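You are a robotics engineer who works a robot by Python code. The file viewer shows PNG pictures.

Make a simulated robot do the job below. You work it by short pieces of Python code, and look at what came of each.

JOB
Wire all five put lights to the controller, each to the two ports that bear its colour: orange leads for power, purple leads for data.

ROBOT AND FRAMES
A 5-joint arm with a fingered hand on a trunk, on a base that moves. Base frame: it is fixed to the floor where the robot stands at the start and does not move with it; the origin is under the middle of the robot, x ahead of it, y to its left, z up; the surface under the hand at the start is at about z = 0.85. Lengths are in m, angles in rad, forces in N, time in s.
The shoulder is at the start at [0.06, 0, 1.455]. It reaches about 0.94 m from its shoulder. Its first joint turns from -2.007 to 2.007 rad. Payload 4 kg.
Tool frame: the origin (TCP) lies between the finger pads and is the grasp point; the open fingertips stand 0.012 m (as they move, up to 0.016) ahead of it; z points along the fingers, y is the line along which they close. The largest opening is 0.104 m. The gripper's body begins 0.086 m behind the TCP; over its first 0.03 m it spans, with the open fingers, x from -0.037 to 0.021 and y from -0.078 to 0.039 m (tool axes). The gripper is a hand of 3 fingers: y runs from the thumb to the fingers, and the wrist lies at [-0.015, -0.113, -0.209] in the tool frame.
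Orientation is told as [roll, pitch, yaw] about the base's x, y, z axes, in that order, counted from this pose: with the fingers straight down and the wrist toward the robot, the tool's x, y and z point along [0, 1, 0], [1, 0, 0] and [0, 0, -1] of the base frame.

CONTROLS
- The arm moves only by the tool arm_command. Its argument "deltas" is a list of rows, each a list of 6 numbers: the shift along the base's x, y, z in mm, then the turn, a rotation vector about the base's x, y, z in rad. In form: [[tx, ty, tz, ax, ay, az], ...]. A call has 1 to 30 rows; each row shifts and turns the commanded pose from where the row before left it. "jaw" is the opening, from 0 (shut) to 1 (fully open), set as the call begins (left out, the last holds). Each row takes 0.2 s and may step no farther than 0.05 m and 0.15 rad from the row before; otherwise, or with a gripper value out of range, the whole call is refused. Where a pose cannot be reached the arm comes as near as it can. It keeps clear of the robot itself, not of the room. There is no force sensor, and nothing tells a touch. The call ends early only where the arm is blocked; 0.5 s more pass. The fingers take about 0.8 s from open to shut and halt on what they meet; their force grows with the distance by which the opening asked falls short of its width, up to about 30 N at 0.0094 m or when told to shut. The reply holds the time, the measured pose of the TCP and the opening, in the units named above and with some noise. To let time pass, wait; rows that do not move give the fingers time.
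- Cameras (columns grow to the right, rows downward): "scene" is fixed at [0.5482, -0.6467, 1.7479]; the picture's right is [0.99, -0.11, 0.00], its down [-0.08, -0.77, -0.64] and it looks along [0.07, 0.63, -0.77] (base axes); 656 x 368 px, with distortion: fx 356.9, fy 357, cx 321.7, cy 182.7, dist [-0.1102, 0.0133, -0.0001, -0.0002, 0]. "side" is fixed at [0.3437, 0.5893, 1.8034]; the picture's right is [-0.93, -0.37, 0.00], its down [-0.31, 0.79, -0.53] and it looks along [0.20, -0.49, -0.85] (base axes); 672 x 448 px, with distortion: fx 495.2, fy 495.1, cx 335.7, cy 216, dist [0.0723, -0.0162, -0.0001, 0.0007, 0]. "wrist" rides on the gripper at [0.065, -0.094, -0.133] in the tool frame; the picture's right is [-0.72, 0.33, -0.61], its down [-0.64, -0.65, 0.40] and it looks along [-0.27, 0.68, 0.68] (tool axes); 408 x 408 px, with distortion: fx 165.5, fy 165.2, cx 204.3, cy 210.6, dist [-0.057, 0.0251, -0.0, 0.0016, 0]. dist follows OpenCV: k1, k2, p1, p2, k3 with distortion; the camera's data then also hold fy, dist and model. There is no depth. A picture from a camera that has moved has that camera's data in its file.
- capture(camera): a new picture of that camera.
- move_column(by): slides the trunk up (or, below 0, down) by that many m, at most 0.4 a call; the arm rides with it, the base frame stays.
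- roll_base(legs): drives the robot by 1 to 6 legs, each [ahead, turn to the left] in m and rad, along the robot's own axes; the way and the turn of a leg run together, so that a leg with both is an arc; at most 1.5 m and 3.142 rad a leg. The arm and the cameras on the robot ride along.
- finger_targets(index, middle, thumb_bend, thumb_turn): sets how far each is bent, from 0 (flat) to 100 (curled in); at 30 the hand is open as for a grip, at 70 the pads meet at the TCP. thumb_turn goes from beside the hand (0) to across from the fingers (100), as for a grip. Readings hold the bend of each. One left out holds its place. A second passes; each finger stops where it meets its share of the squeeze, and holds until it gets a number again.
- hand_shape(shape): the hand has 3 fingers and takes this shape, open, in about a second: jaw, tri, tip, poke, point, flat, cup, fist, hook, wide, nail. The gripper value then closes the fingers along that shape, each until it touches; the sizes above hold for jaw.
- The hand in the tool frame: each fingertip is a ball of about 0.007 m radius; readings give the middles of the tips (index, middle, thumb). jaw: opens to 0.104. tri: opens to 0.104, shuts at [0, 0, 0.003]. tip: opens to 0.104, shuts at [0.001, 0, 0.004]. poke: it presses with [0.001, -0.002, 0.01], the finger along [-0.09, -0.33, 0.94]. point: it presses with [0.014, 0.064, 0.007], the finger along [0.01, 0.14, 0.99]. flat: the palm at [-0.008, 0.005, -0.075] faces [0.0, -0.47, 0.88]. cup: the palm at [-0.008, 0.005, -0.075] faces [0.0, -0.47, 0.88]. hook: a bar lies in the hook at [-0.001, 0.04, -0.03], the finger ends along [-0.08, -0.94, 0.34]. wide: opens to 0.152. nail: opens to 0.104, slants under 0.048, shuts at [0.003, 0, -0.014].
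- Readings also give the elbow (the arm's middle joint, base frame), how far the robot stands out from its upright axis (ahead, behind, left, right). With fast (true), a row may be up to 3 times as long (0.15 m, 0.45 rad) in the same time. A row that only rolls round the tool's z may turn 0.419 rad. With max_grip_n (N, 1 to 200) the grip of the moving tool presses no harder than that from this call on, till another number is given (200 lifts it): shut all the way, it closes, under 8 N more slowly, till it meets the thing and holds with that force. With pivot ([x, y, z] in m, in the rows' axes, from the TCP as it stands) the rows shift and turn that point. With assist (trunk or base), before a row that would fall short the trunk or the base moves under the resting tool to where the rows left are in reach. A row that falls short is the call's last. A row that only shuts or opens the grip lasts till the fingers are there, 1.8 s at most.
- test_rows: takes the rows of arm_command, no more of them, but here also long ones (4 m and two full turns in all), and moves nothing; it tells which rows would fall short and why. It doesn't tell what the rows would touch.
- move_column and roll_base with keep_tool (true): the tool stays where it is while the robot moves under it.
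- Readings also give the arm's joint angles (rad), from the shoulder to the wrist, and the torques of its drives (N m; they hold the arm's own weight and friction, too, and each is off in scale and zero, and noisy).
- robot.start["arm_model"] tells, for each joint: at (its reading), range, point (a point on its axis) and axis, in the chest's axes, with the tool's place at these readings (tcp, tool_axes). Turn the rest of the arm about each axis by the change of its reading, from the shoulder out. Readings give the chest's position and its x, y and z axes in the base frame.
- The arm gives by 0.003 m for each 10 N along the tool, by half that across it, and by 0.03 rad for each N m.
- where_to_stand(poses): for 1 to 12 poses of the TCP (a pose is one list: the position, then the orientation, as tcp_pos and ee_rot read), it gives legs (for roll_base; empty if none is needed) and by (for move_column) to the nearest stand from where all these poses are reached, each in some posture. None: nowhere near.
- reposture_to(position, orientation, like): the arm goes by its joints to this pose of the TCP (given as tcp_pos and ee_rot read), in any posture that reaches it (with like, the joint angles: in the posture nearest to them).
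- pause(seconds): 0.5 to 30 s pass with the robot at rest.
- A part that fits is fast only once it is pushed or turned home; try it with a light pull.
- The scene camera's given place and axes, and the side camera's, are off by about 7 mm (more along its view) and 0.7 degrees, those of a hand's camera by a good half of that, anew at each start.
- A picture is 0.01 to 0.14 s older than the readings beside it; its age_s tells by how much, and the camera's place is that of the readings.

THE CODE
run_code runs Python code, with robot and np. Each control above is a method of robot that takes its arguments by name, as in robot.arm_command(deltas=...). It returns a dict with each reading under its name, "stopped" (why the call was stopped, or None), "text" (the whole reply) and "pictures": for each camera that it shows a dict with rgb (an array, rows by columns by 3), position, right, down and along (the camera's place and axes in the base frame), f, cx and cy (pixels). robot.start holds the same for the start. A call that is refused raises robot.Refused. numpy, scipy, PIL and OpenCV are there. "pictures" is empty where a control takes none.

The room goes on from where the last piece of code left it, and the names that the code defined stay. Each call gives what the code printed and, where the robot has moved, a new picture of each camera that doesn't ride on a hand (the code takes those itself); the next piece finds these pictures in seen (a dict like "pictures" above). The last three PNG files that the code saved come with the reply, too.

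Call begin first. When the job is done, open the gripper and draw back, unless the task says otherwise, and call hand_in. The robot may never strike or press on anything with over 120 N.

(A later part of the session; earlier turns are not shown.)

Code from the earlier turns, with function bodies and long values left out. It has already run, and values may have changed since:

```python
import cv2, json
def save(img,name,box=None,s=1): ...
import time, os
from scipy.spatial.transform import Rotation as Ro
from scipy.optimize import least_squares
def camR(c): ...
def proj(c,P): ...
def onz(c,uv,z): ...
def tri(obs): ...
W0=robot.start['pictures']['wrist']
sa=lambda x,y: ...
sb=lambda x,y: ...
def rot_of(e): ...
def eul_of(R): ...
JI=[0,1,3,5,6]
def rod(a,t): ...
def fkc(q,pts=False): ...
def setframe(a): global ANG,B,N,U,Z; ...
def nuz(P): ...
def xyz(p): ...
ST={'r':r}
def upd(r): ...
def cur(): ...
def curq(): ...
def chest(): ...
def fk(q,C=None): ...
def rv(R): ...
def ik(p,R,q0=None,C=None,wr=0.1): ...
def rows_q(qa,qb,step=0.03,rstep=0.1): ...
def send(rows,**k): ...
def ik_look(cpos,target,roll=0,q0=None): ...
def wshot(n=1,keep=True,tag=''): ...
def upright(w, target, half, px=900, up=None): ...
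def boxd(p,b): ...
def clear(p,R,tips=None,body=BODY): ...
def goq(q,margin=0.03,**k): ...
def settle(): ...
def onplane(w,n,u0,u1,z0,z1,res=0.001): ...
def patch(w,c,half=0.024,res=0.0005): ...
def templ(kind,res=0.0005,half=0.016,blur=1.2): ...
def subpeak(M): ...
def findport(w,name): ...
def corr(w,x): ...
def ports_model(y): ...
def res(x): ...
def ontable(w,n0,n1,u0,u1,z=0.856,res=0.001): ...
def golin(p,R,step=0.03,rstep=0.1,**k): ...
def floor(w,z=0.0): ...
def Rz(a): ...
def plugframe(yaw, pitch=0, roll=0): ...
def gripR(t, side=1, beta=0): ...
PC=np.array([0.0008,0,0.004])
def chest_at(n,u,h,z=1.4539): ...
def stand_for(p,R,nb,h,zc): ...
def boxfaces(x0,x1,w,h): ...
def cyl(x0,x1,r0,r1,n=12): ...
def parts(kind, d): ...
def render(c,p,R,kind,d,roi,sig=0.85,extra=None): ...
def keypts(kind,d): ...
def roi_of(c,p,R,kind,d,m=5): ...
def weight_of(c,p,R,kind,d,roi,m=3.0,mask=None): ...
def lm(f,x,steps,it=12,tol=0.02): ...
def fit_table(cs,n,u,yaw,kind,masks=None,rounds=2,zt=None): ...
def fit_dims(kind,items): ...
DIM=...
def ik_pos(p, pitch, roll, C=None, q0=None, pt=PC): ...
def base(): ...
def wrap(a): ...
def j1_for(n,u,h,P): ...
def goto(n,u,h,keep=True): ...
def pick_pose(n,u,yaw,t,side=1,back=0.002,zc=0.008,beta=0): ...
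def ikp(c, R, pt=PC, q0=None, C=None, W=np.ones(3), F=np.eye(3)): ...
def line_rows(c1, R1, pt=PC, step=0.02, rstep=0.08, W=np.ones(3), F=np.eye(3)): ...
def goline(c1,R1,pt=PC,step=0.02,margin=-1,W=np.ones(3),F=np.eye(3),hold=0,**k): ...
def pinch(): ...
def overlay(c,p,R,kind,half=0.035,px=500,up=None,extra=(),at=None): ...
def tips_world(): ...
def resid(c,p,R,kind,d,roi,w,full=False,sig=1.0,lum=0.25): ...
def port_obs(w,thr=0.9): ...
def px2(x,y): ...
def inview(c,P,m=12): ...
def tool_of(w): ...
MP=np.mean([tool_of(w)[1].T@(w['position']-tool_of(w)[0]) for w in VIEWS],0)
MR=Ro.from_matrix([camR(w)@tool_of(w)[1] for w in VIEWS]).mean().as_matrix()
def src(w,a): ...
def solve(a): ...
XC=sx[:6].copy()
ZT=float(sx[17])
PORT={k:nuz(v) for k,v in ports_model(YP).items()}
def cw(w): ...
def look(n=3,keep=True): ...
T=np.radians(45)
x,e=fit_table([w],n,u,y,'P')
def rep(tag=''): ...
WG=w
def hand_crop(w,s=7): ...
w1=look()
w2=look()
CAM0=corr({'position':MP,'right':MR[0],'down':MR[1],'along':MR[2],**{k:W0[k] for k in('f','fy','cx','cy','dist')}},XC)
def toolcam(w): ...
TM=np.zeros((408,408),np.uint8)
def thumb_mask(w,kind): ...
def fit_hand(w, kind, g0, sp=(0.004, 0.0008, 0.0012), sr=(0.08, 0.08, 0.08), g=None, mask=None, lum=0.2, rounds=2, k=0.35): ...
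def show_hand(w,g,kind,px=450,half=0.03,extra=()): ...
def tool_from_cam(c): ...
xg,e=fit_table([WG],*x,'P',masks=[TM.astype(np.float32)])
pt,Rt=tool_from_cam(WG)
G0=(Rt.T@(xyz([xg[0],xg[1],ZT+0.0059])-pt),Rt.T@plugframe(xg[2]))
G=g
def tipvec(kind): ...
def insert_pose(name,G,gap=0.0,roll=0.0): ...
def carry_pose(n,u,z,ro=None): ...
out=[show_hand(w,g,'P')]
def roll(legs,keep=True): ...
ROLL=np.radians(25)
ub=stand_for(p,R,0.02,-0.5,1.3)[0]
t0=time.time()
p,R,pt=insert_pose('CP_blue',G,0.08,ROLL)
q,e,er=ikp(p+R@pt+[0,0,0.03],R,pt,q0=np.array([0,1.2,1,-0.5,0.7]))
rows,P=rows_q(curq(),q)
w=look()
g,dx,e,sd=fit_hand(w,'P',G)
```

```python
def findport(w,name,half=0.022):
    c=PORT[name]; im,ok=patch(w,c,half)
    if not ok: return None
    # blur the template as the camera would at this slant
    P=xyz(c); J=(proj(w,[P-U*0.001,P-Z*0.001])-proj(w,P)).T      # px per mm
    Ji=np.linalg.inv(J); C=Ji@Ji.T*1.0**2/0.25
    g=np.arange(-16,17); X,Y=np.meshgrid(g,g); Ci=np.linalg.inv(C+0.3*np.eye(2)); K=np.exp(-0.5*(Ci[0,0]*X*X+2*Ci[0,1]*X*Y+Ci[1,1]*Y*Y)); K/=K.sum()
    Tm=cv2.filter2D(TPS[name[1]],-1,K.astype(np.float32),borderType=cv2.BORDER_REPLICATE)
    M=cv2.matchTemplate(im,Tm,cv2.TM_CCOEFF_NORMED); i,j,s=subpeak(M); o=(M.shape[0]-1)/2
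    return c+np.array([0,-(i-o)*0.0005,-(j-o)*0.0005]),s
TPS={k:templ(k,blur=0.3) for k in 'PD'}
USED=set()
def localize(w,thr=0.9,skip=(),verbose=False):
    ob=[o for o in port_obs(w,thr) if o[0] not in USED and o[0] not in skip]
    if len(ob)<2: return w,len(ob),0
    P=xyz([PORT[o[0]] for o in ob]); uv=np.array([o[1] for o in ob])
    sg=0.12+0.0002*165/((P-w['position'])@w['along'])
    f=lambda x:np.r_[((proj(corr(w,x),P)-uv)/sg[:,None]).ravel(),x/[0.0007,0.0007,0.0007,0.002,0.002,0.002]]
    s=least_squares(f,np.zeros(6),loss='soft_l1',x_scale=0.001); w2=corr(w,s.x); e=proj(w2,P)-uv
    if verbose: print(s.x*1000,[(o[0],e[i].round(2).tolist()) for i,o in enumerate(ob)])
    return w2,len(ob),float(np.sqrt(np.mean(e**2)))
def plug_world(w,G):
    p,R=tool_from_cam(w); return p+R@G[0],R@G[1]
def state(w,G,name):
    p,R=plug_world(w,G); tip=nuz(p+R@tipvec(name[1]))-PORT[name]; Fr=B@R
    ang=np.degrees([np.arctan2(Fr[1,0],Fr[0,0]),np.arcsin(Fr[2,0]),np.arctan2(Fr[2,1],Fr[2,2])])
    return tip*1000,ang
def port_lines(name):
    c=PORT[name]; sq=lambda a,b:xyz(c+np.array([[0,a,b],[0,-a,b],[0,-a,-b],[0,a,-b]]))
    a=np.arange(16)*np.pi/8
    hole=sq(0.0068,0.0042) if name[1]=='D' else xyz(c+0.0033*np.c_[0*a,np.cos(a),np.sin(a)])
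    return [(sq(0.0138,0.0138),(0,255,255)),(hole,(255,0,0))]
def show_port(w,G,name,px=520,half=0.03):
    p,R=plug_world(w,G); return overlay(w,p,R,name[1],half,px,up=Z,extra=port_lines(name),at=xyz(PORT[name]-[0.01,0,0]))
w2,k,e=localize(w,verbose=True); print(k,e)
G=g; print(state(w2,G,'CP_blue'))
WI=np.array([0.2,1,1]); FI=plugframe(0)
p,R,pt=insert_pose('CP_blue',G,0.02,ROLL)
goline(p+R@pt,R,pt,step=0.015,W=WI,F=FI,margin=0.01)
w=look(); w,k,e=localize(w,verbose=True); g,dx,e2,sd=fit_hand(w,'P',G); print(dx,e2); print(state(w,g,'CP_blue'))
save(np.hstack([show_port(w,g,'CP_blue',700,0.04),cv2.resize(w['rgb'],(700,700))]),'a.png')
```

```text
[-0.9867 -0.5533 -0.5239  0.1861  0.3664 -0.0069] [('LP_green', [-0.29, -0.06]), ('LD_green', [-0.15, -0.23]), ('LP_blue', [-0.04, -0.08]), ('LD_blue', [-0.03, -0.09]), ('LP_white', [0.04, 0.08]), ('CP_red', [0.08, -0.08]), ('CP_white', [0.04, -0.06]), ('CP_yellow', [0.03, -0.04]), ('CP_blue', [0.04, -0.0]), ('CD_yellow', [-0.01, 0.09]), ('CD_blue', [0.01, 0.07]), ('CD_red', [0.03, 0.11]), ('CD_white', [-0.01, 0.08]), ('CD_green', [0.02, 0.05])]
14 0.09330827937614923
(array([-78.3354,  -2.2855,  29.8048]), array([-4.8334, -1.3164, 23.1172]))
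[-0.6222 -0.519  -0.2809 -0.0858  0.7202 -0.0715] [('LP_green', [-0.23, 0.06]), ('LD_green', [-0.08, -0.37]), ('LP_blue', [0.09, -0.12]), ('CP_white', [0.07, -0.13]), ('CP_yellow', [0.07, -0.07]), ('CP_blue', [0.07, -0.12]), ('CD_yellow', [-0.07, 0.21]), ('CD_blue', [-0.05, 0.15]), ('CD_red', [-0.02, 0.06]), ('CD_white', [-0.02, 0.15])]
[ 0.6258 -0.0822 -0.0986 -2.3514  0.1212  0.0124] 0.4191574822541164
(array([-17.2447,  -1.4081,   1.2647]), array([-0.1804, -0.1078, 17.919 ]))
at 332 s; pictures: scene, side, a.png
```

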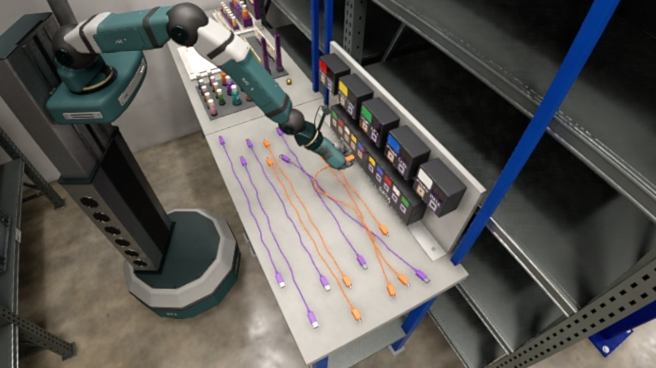

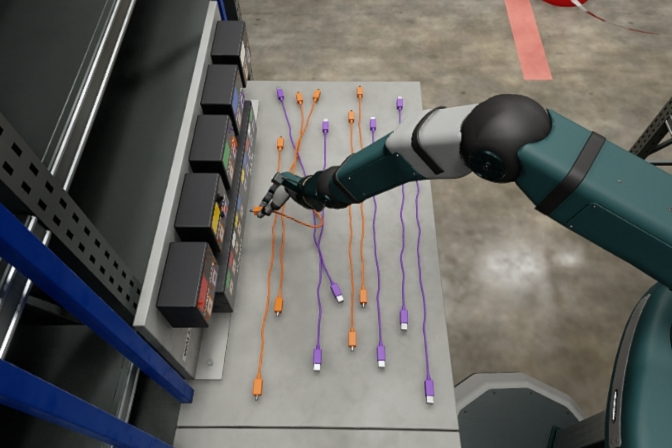

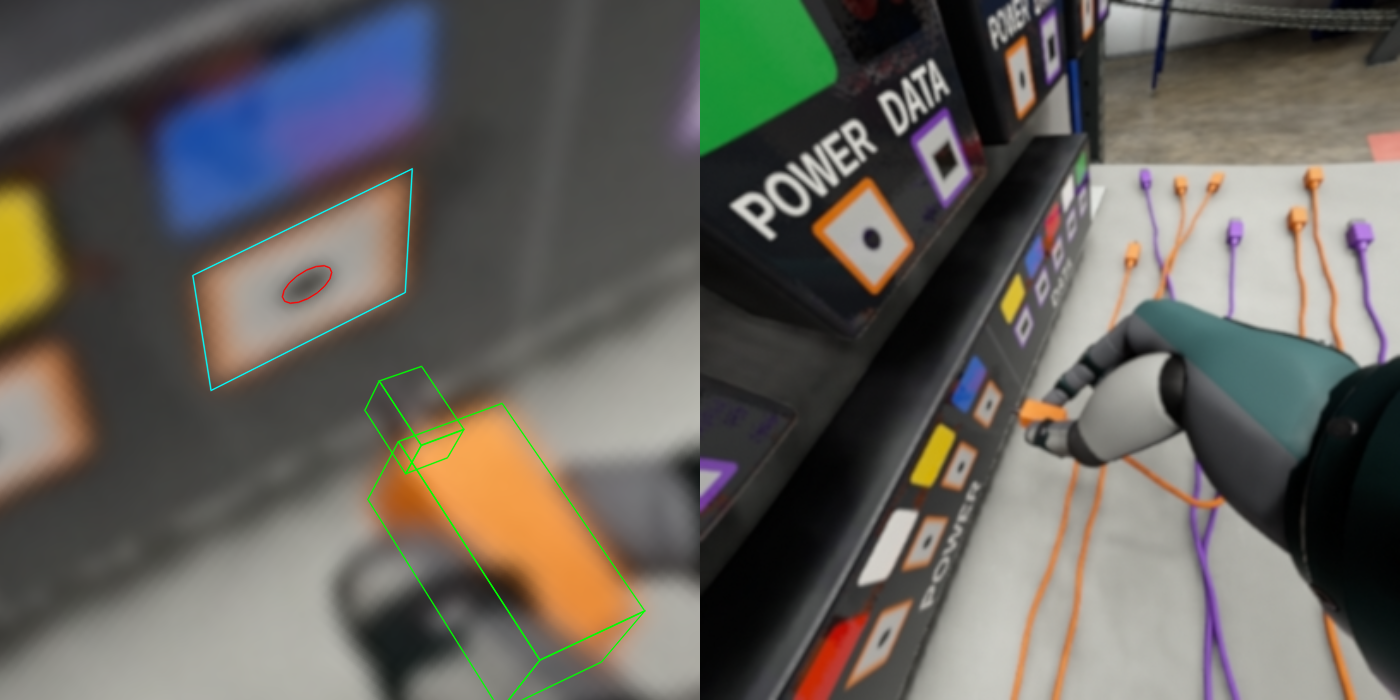

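```python
def nudge(d,R=None,pt=None,step=0.004,hold=0):
    pt=G[0]+G[1]@tipvec(KIND) if pt is None else pt
    p,Rc=cur(); R=fk(curq())[1] if R is None else R
    return goline(p+Rc@pt+xyz(np.array(d)/1000),R,pt,step=step,W=WI,F=FI,hold=hold)
KIND='P'; NAME='CP_blue'
def meas(tag='',fit=False,n=3):
    w=look(n,keep=False); w,k,e=localize(w,skip=(NAME,)); g=G
    if fit: g,dx,e2,sd=fit_hand(w,KIND,G); print('   fit',dx.round(1),round(e2,2))
    t,a=state(w,g,NAME); r=ST['r']
    print(tag,'tip',t.round(1),'ang',a.round(1),'ports',k,round(e,2),'tq',np.array(r['joint torques'])[JI],'ft',r['fingertips'][0],r['fingertips'][2])
    return w,t,a,g
R=insert_pose(NAME,G,0,ROLL)[1]
w,t,a,g=meas(); out=[]
nudge([-8-t[0],-t[1],-t[2]],R); w,t,a,g=meas(fit=True); out.append(show_port(w,G,NAME))
nudge([-3-t[0],-t[1],-t[2]],R); w,t,a,g=meas(fit=True); out.append(show_port(w,G,NAME))
sd=robot.capture(camera='side')['pictures']['side']; out.append(upright(sd,pinch(),0.06,520))
save(np.hstack(out),'a.png')
```

```text
tip [-17.9  -1.3   1.5] ang [-0.2  0.  20.3] ports 9 0.15 tq [  0.08 -23.59  -5.71  -0.97  -0.04] ft [-0.0002, 0.0126, 0.0043] [0.0011, -0.0124, 0.003]
   fit [ 0.6 -0.1 -0.1 -1.5 -1.3 -0.2] 0.49
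 tip [-7.9  1.2  0. ] ang [-0.8  1.  19.4] ports 8 0.15 tq [  0.14 -24.02  -5.29  -0.95   0.05] ft [-0.0002, 0.0126, 0.0043] [0.0011, -0.0124, 0.003]
   fit [ 0.5 -0.   0.  -1.8 -1.3 -0.6] 0.55
 tip [-2.9  0.9 -0.6] ang [-1.1  0.9 19.3] ports 8 0.18 tq [ -0.17 -24.32  -5.63  -0.86   0.04] ft [-0.0002, 0.0126, 0.0043] [0.0011, -0.0124, 0.003]
at 336 s; pictures: scene, side, a.png
```

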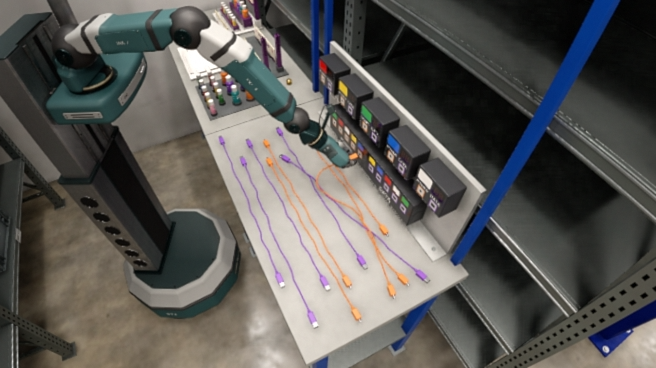

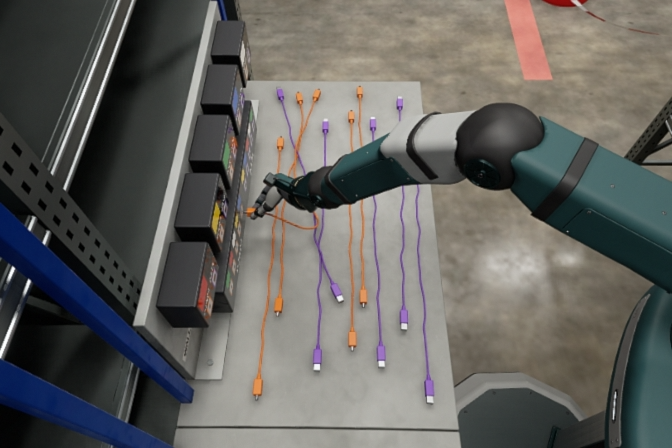

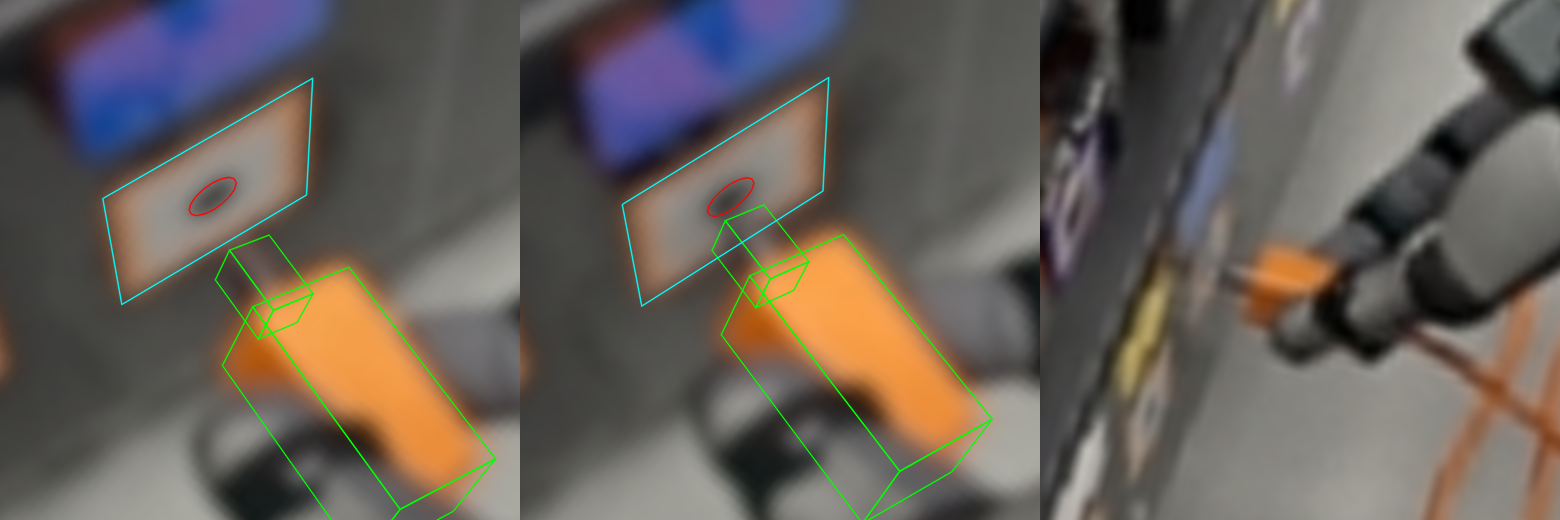

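```python
nudge([1,-t[1],-t[2]]); w,t,a,g=meas(fit=True); out=[]
for i in range(3):
    nudge([2,-0.5*t[1] if t[0]<-1 else 0,-0.5*t[2] if t[0]<-1 else 0]); w,t,a,g=meas(fit=True); out.append(show_port(w,G,NAME))
save(np.hstack(out),'a.png')
```

```text
fit [ 0.6 -0.   0.1 -1.9 -1.9 -0.6] 0.55
 tip [-1.7 -0.3  0.4] ang [-1.3  1.5 19.2] ports 8 0.2 tq [  0.39 -24.45  -5.83  -0.85   0.12] ft [-0.0002, 0.0126, 0.0043] [0.0011, -0.0124, 0.003]
   fit [ 0.5  0.  -0.1 -2.4 -2.8 -0.3] 0.53
 tip [-0.4  0.   0.6] ang [-1.3  2.5 18.8] ports 8 0.16 tq [ -0.55 -25.12  -5.47  -1.12   0.07] ft [0.0007, 0.013, 0.0031] [0.0011, -0.0124, 0.003]
   fit [-0.1 -0.2  0.2 -2.5 -1.3  0.7] 0.52
 tip [0.8 0.1 1.6] ang [ 0.2  1.4 18.6] ports 8 0.14 tq [ -0.87 -25.43  -6.26  -1.19   0.13] ft [0.0013, 0.0125, 0.0027] [0.0015, -0.0129, 0.0019]
   fit [-0.4 -0.2  0.3 -2.5 -2.3  0.7] 0.55
 tip [1.6 0.1 1.6] ang [-0.1  2.3 18.7] ports 7 0.16 tq [ -1.51 -26.24  -6.62  -1.53   0.16] ft [0.0004, 0.0122, 0.0034] [0.0015, -0.0129, 0.0019]
at 341 s; pictures: scene, side, a.png
```

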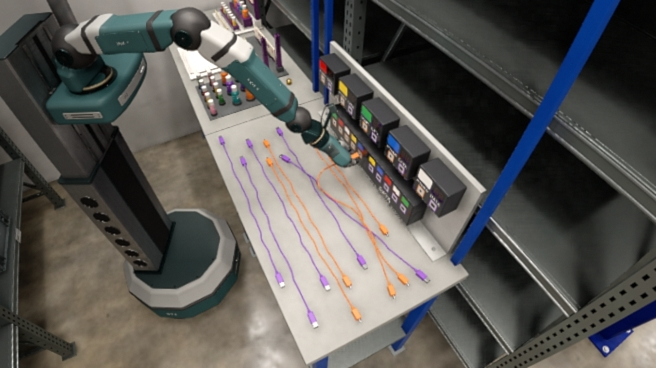

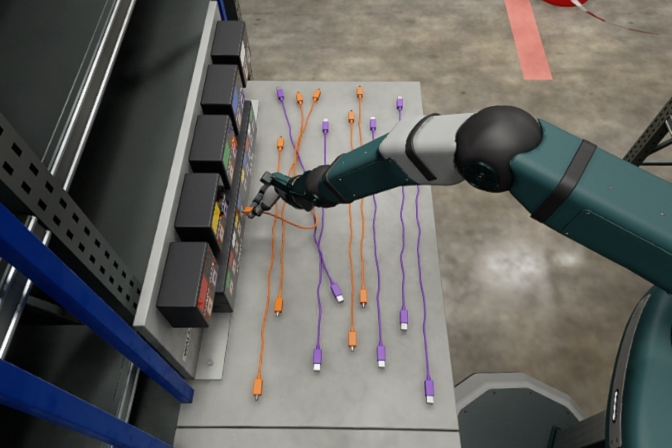

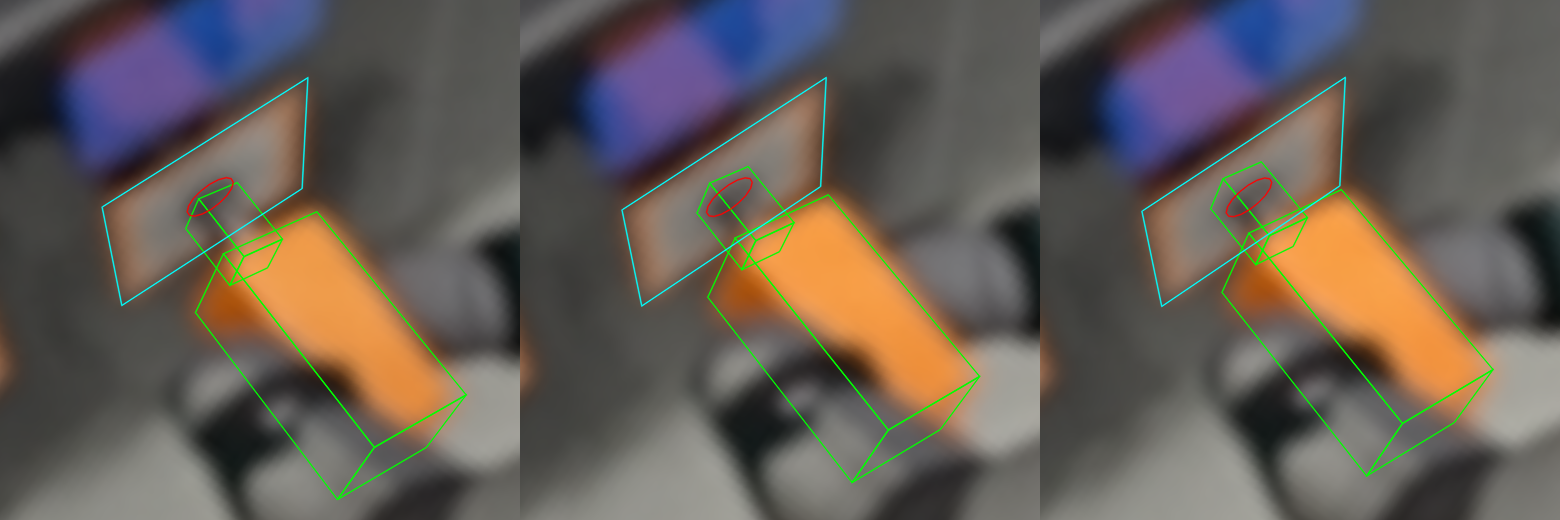

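```python
def force(tq0,pt=None):
    pt=G[0]+G[1]@tipvec(KIND) if pt is None else pt
    q=curq(); J=np.array([((lambda a:a[0]+a[1]@pt)(fk(q+np.eye(5)[i]*1e-4))-(lambda a:a[0]+a[1]@pt)(fk(q)))/1e-4 for i in range(5)])
    sg=np.array([0.3,0.6,0.35,0.12,0.08]); d=np.array(ST['r']['joint torques'])[JI]-tq0
    return nuz(np.linalg.lstsq(J/sg[:,None],d/sg,rcond=None)[0])
TQ0=np.array([0.1,-24.4,-5.7,-0.88,0.06]); print(force(TQ0))
out=[]
for i in range(3):
    nudge([0,0,-0.8]); w,t,a,g=meas(fit=True); print('   F',force(TQ0).round(1)); out.append(show_port(w,G,NAME))
save(np.hstack(out),'a.png')
```

```text
[2.0004 1.2651 2.0179]
   fit [-0.3 -0.1  0.2 -2.1 -3.2  1.1] 0.54
 tip [1.7 0.  1.3] ang [-0.1  3.3 19. ] ports 7 0.16 tq [ -1.33 -25.65  -6.74  -1.46   0.04] ft [0.0004, 0.0122, 0.0034] [0.0003, -0.0125, 0.0028]
   F [2.8 0.6 0.8]
   fit [-0.2 -0.2  0.3 -2.4 -4.1  1. ] 0.55
 tip [1.8 0.  0.9] ang [-0.5  4.2 18.7] ports 8 0.15 tq [ -1.73 -24.85  -6.46  -1.36   0.15] ft [0.0004, 0.0122, 0.0034] [0.0003, -0.0125, 0.0028]
   F [ 4.4  0.2 -1.1]
   fit [-0.5 -0.1  0.2 -2.2 -4.3  1.4] 0.54
 tip [ 1.9 -0.1  0.7] ang [-0.1  4.5 19. ] ports 7 0.16 tq [ -1.9  -25.95  -7.37  -1.63   0.18] ft [0.0004, 0.0122, 0.0034] [0.0003, -0.0125, 0.0028]
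   F [ 5.1  0.1 -0.1]
at 344 s; pictures: scene, side, a.png
```

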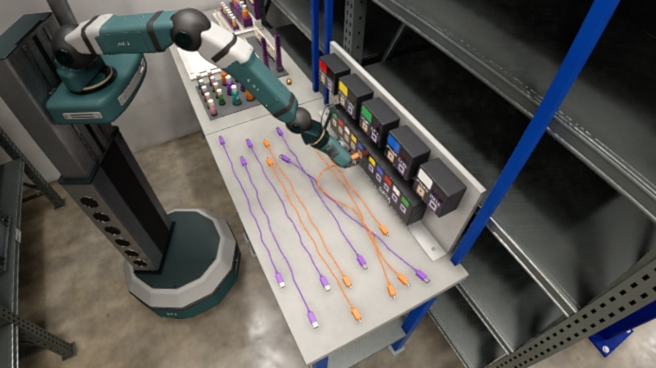

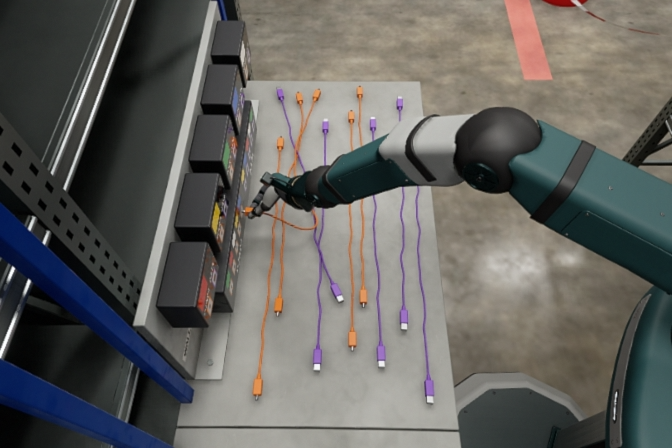

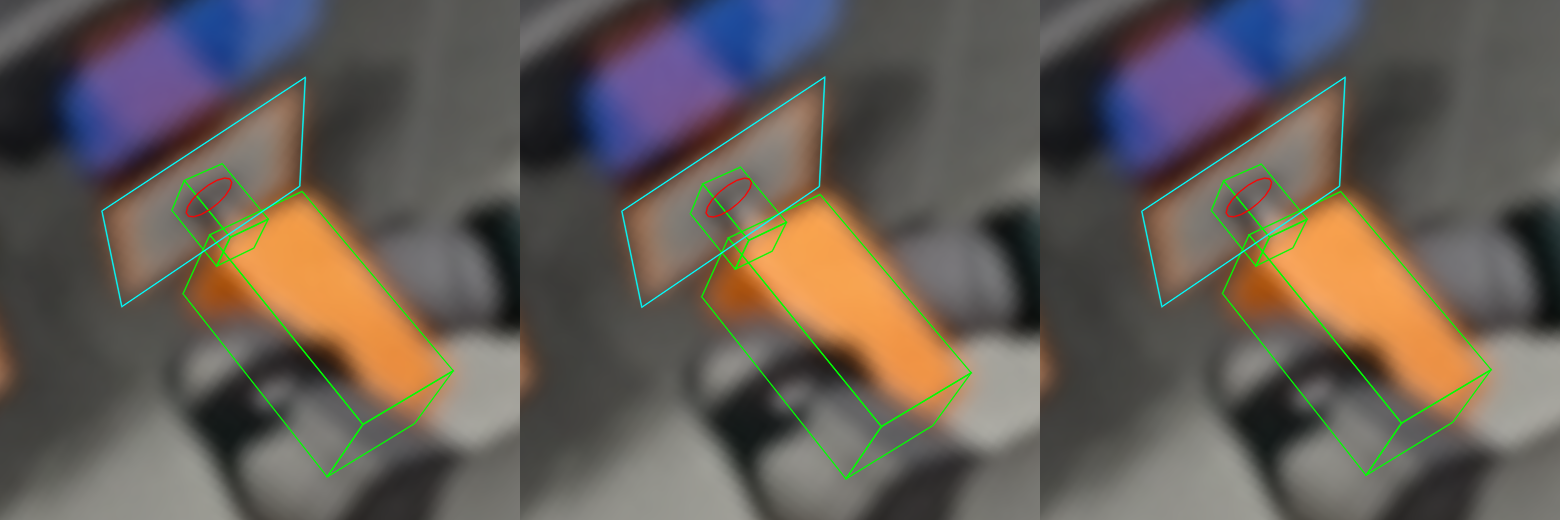

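```python
nudge([-6,0,0]); w,t,a,g=meas('back',fit=True)
R=insert_pose(NAME,G,0,np.radians(19))[1]
nudge([0,-t[1],-t[2]],R); w,t,a,g=meas('level',fit=True)
for d in ([-2,0,0],[-2,0,0],[2,0,0],[2,0,0],[0,0,1],[0,0,1],[0,0,-1],[0,0,-1],[0,1,0],[0,-1,0]):
    p0=pinch(); q0=curq()
    send([np.r_[xyz(np.array(d,float)),0,0,0]]); settle(); w=cw(wshot(2,False)); w,k,e=localize(w,skip=(NAME,)); t,a=state(w,G,NAME)
    print(d,t.round(1),a.round(1),(nuz(pinch()-p0)*1000).round(1),((curq()-q0)*1000).round(0),ST['r']['ee_rot'])
```

```text
fit [ 1.   0.1  0.1 -1.3 -5.3 -0.3] 0.56
back tip [-0.6 -0.3 -0.3] ang [-2.2  4.8 19.9] ports 8 0.19 tq [  0.9  -23.69  -5.6   -0.78   0.16] ft [0.0004, 0.0122, 0.0034] [0.0015, -0.0122, 0.0032]
   fit [ 1.   0.1 -0.  -1.3 -4.4  0.1] 0.56
level tip [-0.7 -0.2 -0.3] ang [-1.5  4.5 19.5] ports 8 0.18 tq [  0.66 -23.72  -5.09  -0.81   0.09] ft [0.0004, 0.0122, 0.0034] [0.0015, -0.0122, 0.0032]
[-2, 0, 0] [-3.7  0.2 -2. ] [-0.2  0.4 20.8] [-2.7  0.4 -0.1] [ 2. -6. 10. -5.  0.] [0.777, 0.319, -1.172]
[-2, 0, 0] [-5.9  0.3 -2.2] [-0.2  0.3 20.7] [-2.   0.8 -0. ] [ 1. -3.  9. -5. -2.] [0.775, 0.319, -1.171]
[2, 0, 0] [-4.8 -0.2 -2.4] [-0.2  0.3 20.7] [ 1.1 -1.2 -1.3] [ 0.  2. -5.  3.  0.] [0.775, 0.319, -1.171]
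[2, 0, 0] [-2.3 -0.  -1.8] [-0.1  0.3 20.8] [1.9 0.1 1.3] [ -3.   3. -13.   7.   2.] [0.777, 0.32, -1.172]
[0, 0, 1] [-2.1  0.  -1. ] [-0.1  0.4 20.8] [1.  0.  0.5] [ 0. -2.  2.  0.  0.] [0.777, 0.32, -1.172]
[0, 0, 1] [-2.   0.   0.3] [-0.1  0.3 20.8] [1.1 0.  2.4] [ 0. -1.  2.  2.  0.] [0.777, 0.32, -1.172]
[0, 0, -1] [-1.8  0.  -0.9] [-0.1  0.4 20.8] [-0.8 -0.6 -1.7] [ 0.  1. -2.  0.  0.] [0.778, 0.32, -1.172]
[0, 0, -1] [-2.3 -0.8 -2. ] [-0.1  0.3 20.8] [-0.2  0.2 -0.8] [ 2.  4. -3.  0. -2.] [0.774, 0.318, -1.172]
[0, 1, 0] [-2.6  0.6 -2.1] [-0.1  0.3 20.8] [-1.   1.6 -0.7] [-2. -2.  5. -4.  2.] [0.775, 0.318, -1.17]
[0, -1, 0] [-3.  -0.4 -2.3] [-0.1  0.2 20.8] [ 1.1 -0.7  0.6] [ 2.  2. -2.  0. -2.] [0.775, 0.321, -1.17]
at 356 s; pictures: scene, side
```

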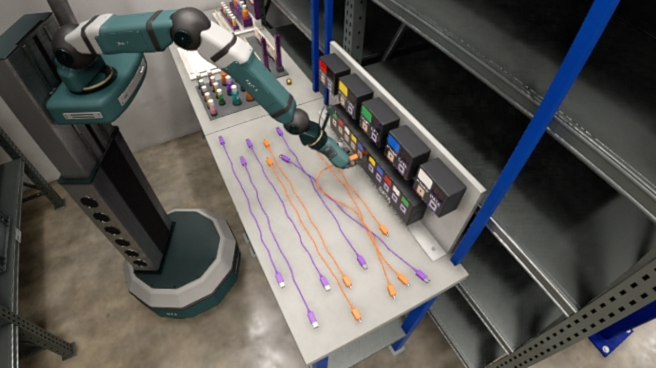

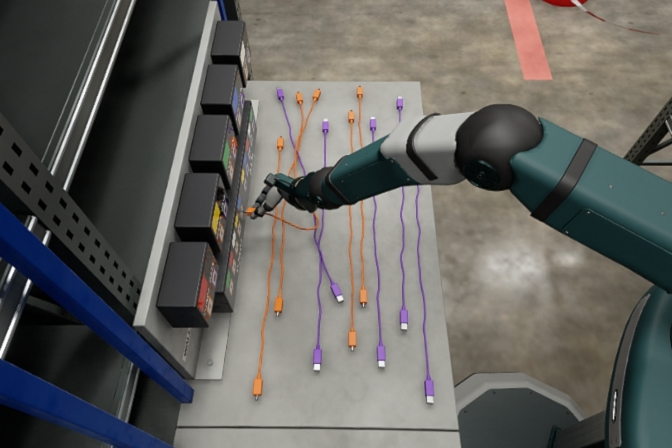

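```python
def meas(tag='',fit=True,n=3,quiet=False):
    global GC
    w=look(n,keep=False); w,k,e=localize(w,skip=(NAME,)); s=''
    if fit: GC,dx,e2,sd=fit_hand(w,KIND,G,g=GC,rounds=1,sr=(0.06,0.15,0.08)); s='fit %s %.2f'%(dx.round(1).tolist(),e2)
    t,a=state(w,GC,NAME)
    if not quiet: print(tag,'tip',t.round(1).tolist(),'ang',a.round(1).tolist(),'F',force(TQ0).round(1).tolist(),s,'np',k,round(e,2))
    return w,t,a
def shift(d,dpitch=0,dyaw=0,droll=0,hold=0):
    # a small move of the plug's tip, in mm along n,u,z, and turns about the tip in degrees
    p,R=cur(); pt=R@(GC[0]+GC[1]@tipvec(KIND)); wv=np.radians(-dpitch*U+dyaw*Z+droll*N)
    if np.linalg.norm(wv)>0 or np.linalg.norm(d)>6:
        return nudge(d,Ro.from_rotvec(wv).as_matrix()@fk(curq())[1],pt=GC[0]+GC[1]@tipvec(KIND),hold=hold)
    return nudge(d,pt=GC[0]+GC[1]@tipvec(KIND),hold=hold)
GC=g
w,t,a=meas()
shift([-3-t[0],-t[1],-1-t[2]],dpitch=-a[1],dyaw=-a[0]); w,t,a=meas()
shift([-1.5-t[0],-t[1],-1-t[2]]); w,t,a=meas(); out=[]
for i in range(4):
    shift([2,0,0]); w,t,a=meas(); out.append(show_port(w,GC,NAME,400,0.025))
save(np.hstack(out),'a.png')
```

```text
tip [-2.7, -1.4, -1.2] ang [-2.3, 2.6, 19.6] F [-0.5, 1.0, 0.4] fit [0.3, -0.1, 0.2, -1.3, -3.0, -1.2] 0.58 np 8 0.19
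 tip [-2.6, 0.8, -0.3] ang [0.0, -0.4, 19.2] F [1.3, -0.3, -1.6] fit [0.3, -0.1, 0.1, -0.9, -2.7, -1.3] 0.51 np 8 0.15
 tip [-2.0, -0.4, -1.9] ang [-0.2, -0.2, 19.5] F [-0.4, -0.0, 0.2] fit [0.2, -0.1, 0.0, -0.7, -2.9, -1.4] 0.51 np 8 0.14
 tip [-1.3, -0.4, -1.3] ang [1.3, -0.4, 20.0] F [1.8, 0.3, 0.4] fit [-0.7, -0.5, 0.7, -0.3, -2.3, 0.0] 0.52 np 8 0.15
 tip [-1.3, -0.3, -1.2] ang [2.3, -0.3, 19.7] F [5.8, 0.7, -0.5] fit [-1.3, -0.4, 0.6, -0.6, -2.0, 0.9] 0.51 np 7 0.14
 tip [1.5, -0.1, 1.0] ang [3.5, 3.4, 19.9] F [6.2, -1.1, -3.5] fit [-1.3, -0.6, 0.5, -0.4, -5.0, 3.3] 0.53 np 8 0.17
 tip [1.8, 0.1, 1.5] ang [4.1, 4.8, 19.5] F [6.5, 2.2, 1.8] fit [-1.7, -0.5, 0.6, -0.8, -6.0, 4.3] 0.59 np 7 0.18
at 363 s; pictures: scene, side, a.png
```

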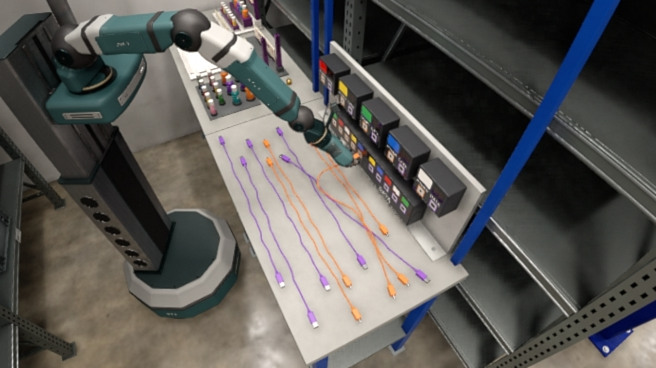

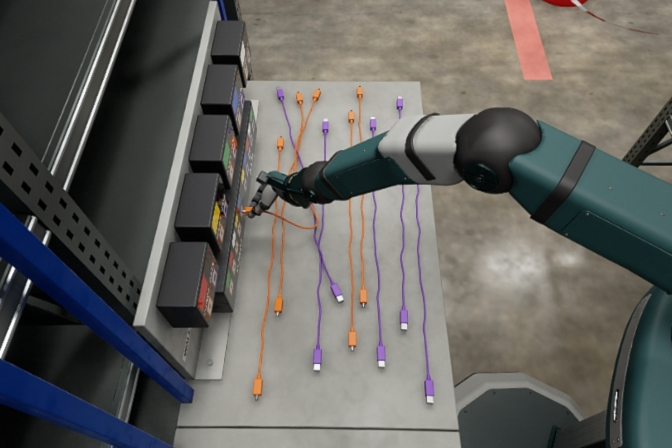

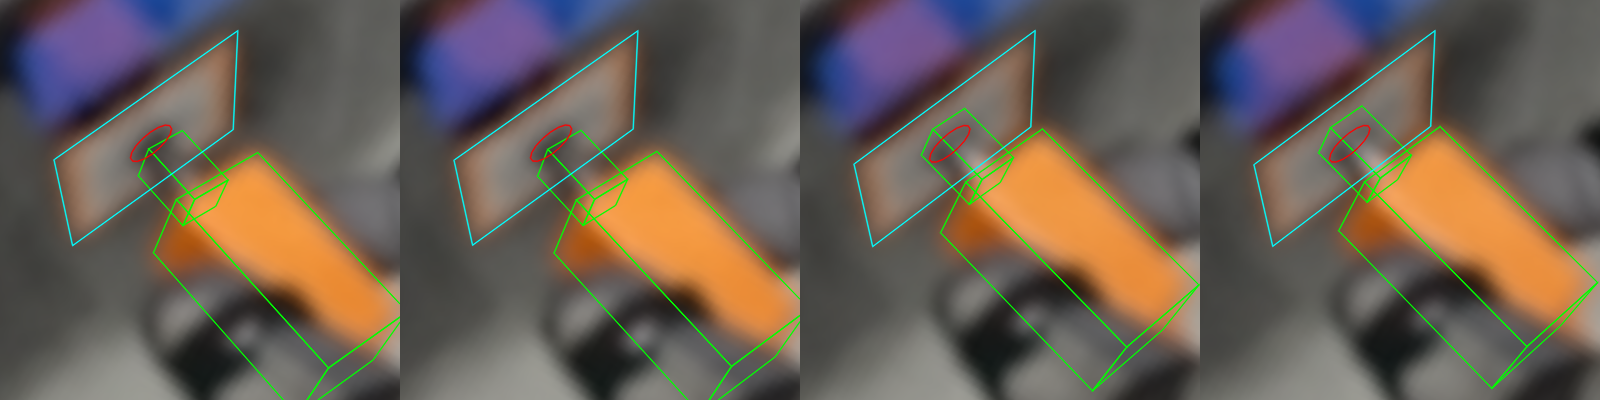

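```python
send([[0]*6]*2,jaw=0.0,max_grip_n=30); w,t,a=meas('grip30'); rep()
out=[]
for i in range(4):
    shift([1.5,np.clip(0.3*a[0],-1.5,1.5),np.clip(0.3*a[1],-1.5,1.5)]); w,t,a=meas(); out.append(show_port(w,GC,NAME,400,0.025))
save(np.hstack(out),'a.png')
```

```text
grip30 tip [1.9, 0.2, 1.9] ang [4.4, 4.7, 20.0] F [8.4, 0.5, -0.5] fit [-1.6, -0.7, 0.9, -0.3, -5.8, 4.4] 0.56 np 7 0.17
 pinch [ 0.7238 -0.1439  0.9243] w 0.0109 tips [0.0001, 0.0126, 0.0046] [0.0005, -0.0099, 0.0016] tq [ -3.39 -26.63  -8.2   -2.05   0.26]
 tip [2.1, 0.2, 2.1] ang [4.4, 2.9, 20.5] F [9.1, 1.6, 1.3] fit [-1.9, -0.8, 0.9, -0.0, -4.3, 4.1] 0.60 np 8 0.16
 tip [3.7, 0.2, 2.4] ang [1.5, 3.2, 21.1] F [13.0, 1.5, -1.1] fit [-1.4, -1.0, 0.9, 0.5, -5.5, 1.4] 0.69 np 8 0.13
 tip [4.3, 0.3, 3.1] ang [0.5, 2.7, 21.3] F [13.3, 1.4, -0.0] fit [-1.2, -1.0, 1.1, 0.5, -5.6, 0.4] 0.79 np 8 0.13
 tip [8.8, -0.7, 2.2] ang [-2.1, -0.5, 21.3] F [7.7, 2.3, 2.4] fit [-0.5, -0.9, 1.1, 0.6, -3.5, -3.3] 0.96 np 7 0.23
at 369 s; pictures: scene, side, a.png
```

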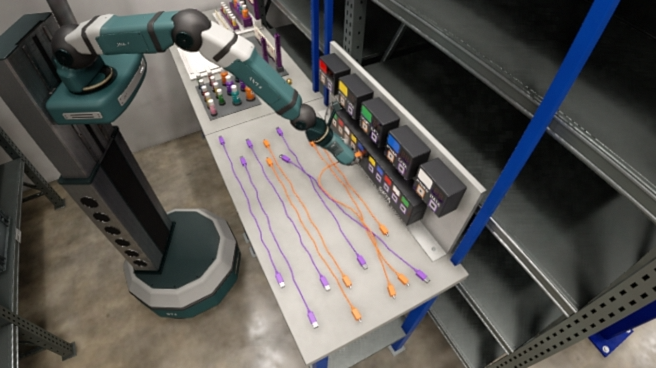

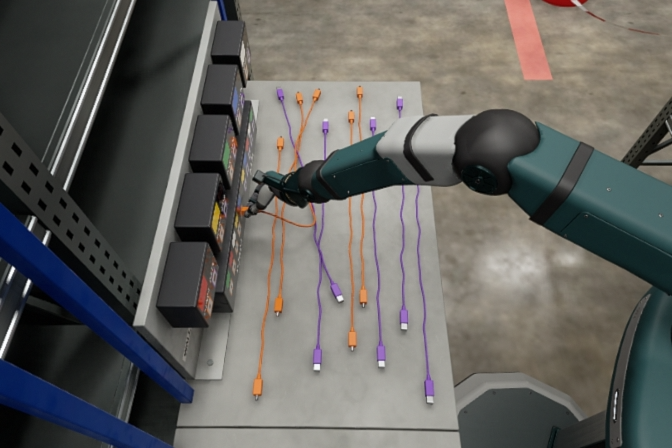

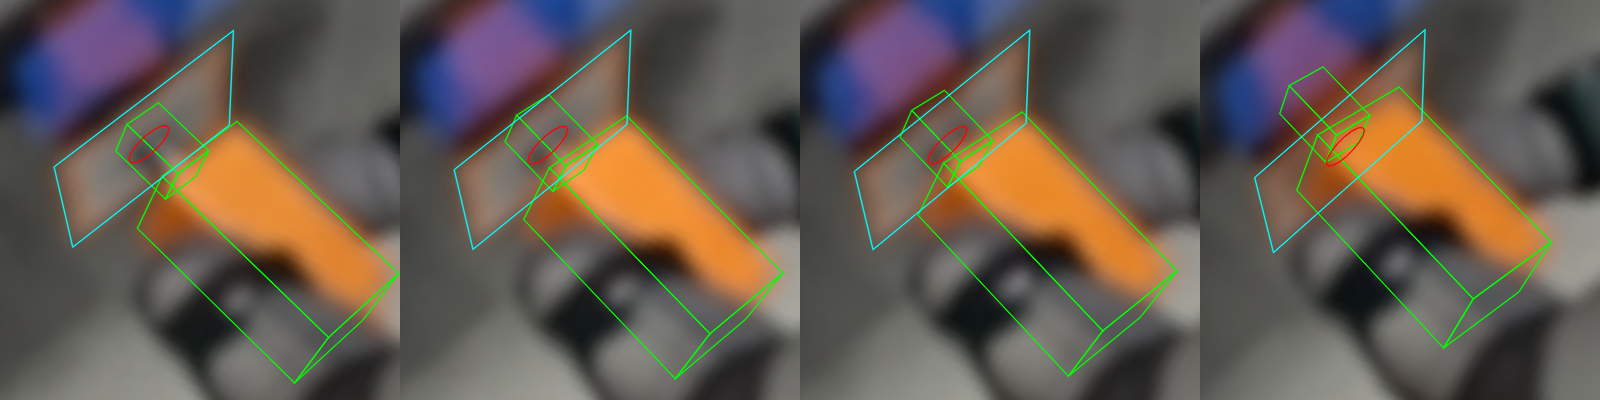

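```python
shift([2,-0.6,0]); w,t,a=meas('press'); out=[show_port(w,GC,NAME,400,0.025)]
for i in range(4):
    shift([-2.5,0,-0.4]); w,t,a=meas('pull'); 
    if force(TQ0)[0]<-2.5: break
out.append(show_port(w,GC,NAME,400,0.025))
save(np.hstack(out),'a.png')
```

```text
press tip [9.1, -0.8, 2.7] ang [-2.4, 0.2, 20.7] F [10.2, 1.9, 3.2] fit [-0.5, -0.7, 1.0, -0.1, -4.2, -3.4] 1.00 np 7 0.21
pull tip [9.3, -0.9, 3.0] ang [-2.6, 1.3, 21.3] F [7.4, 1.6, 1.9] fit [-0.1, -0.6, 1.2, 0.5, -5.3, -3.2] 1.01 np 7 0.23
pull tip [9.2, -0.8, 2.7] ang [-2.5, 1.1, 20.9] F [4.5, 0.3, 0.4] fit [0.2, -0.6, 1.2, 0.2, -5.1, -3.1] 0.99 np 7 0.23
pull tip [8.9, -0.7, 2.0] ang [-2.4, 1.6, 20.1] F [-1.2, 1.4, 0.3] fit [1.4, -0.6, 1.2, -0.6, -5.4, -2.8] 0.92 np 7 0.16
pull tip [8.8, -0.8, 2.8] ang [-4.1, 3.4, 19.9] F [-5.5, 2.4, 0.8] fit [1.1, -0.5, 0.8, -0.7, -7.5, -3.9] 0.98 np 7 0.15
at 374 s; pictures: scene, side, a.png
```

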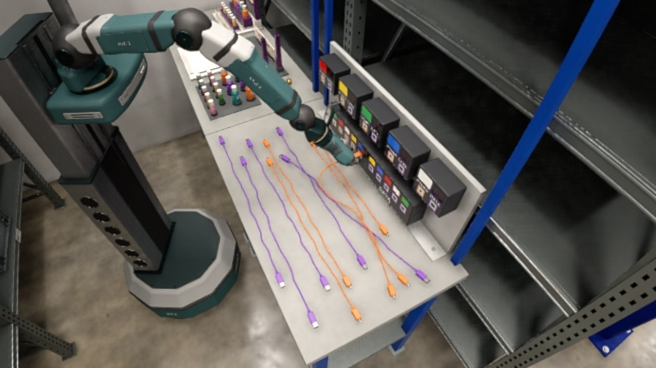

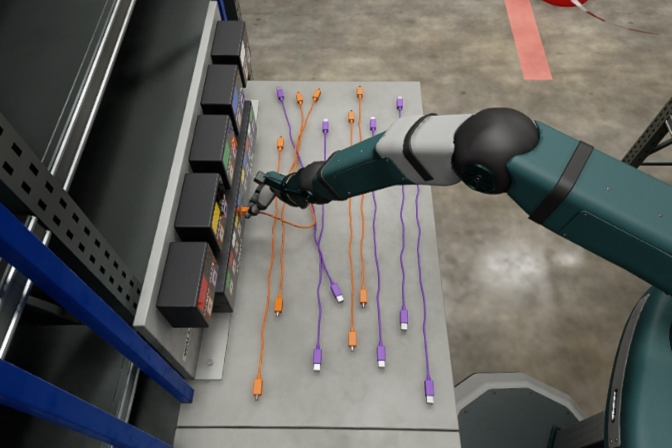

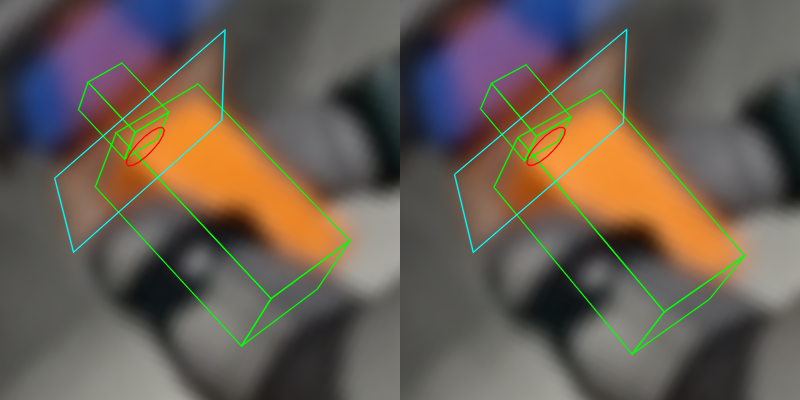

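```python
shift([3,-0.6,0]); w,t,a=meas('neutral'); WN=w; GN=GC
send([[0]*6]*4,jaw=0.24); w=look(keep=False); WO=localize(w,skip=(NAME,))[0]; rep('open')
p,R=cur()
goline(pinch()+xyz([-0.012,0,0.018]),R,step=0.008); w=look(keep=False); WO2=localize(w,skip=(NAME,))[0]
goline(pinch()+xyz([-0.05,0,0.03]),R); w=look(keep=False); WO3=localize(w,skip=(NAME,))[0]
USED.add(NAME)
def seated(name,roll=0): 
    F=plugframe(0,0,roll); return xyz(PORT[name])-F[:,0]*DIM[name[1]]['L']/2,F
ps,Fs=seated(NAME,np.radians(20))
save(np.hstack([overlay(w_,ps,Fs,'P',0.03,400,up=Z,extra=port_lines(NAME),at=xyz(PORT[NAME]-[0.01,0,0])) for w_ in (WN,WO,WO2,WO3)]),'a.png')
```

```text
neutral tip [9.1, -0.8, 3.3] ang [-4.0, 4.3, 20.4] F [-2.3, 1.0, 1.5] fit [1.0, -0.3, 0.6, -0.3, -8.5, -3.5] 0.97 np 7 0.18
open pinch [ 0.7292 -0.1409  0.926 ] w 0.0283 tips [0.0013, 0.0193, 0.004] [0.0011, -0.0197, 0.0028] tq [  0.02 -24.48  -5.82  -0.87   0.02]
at 380 s; pictures: scene, side, a.png
```

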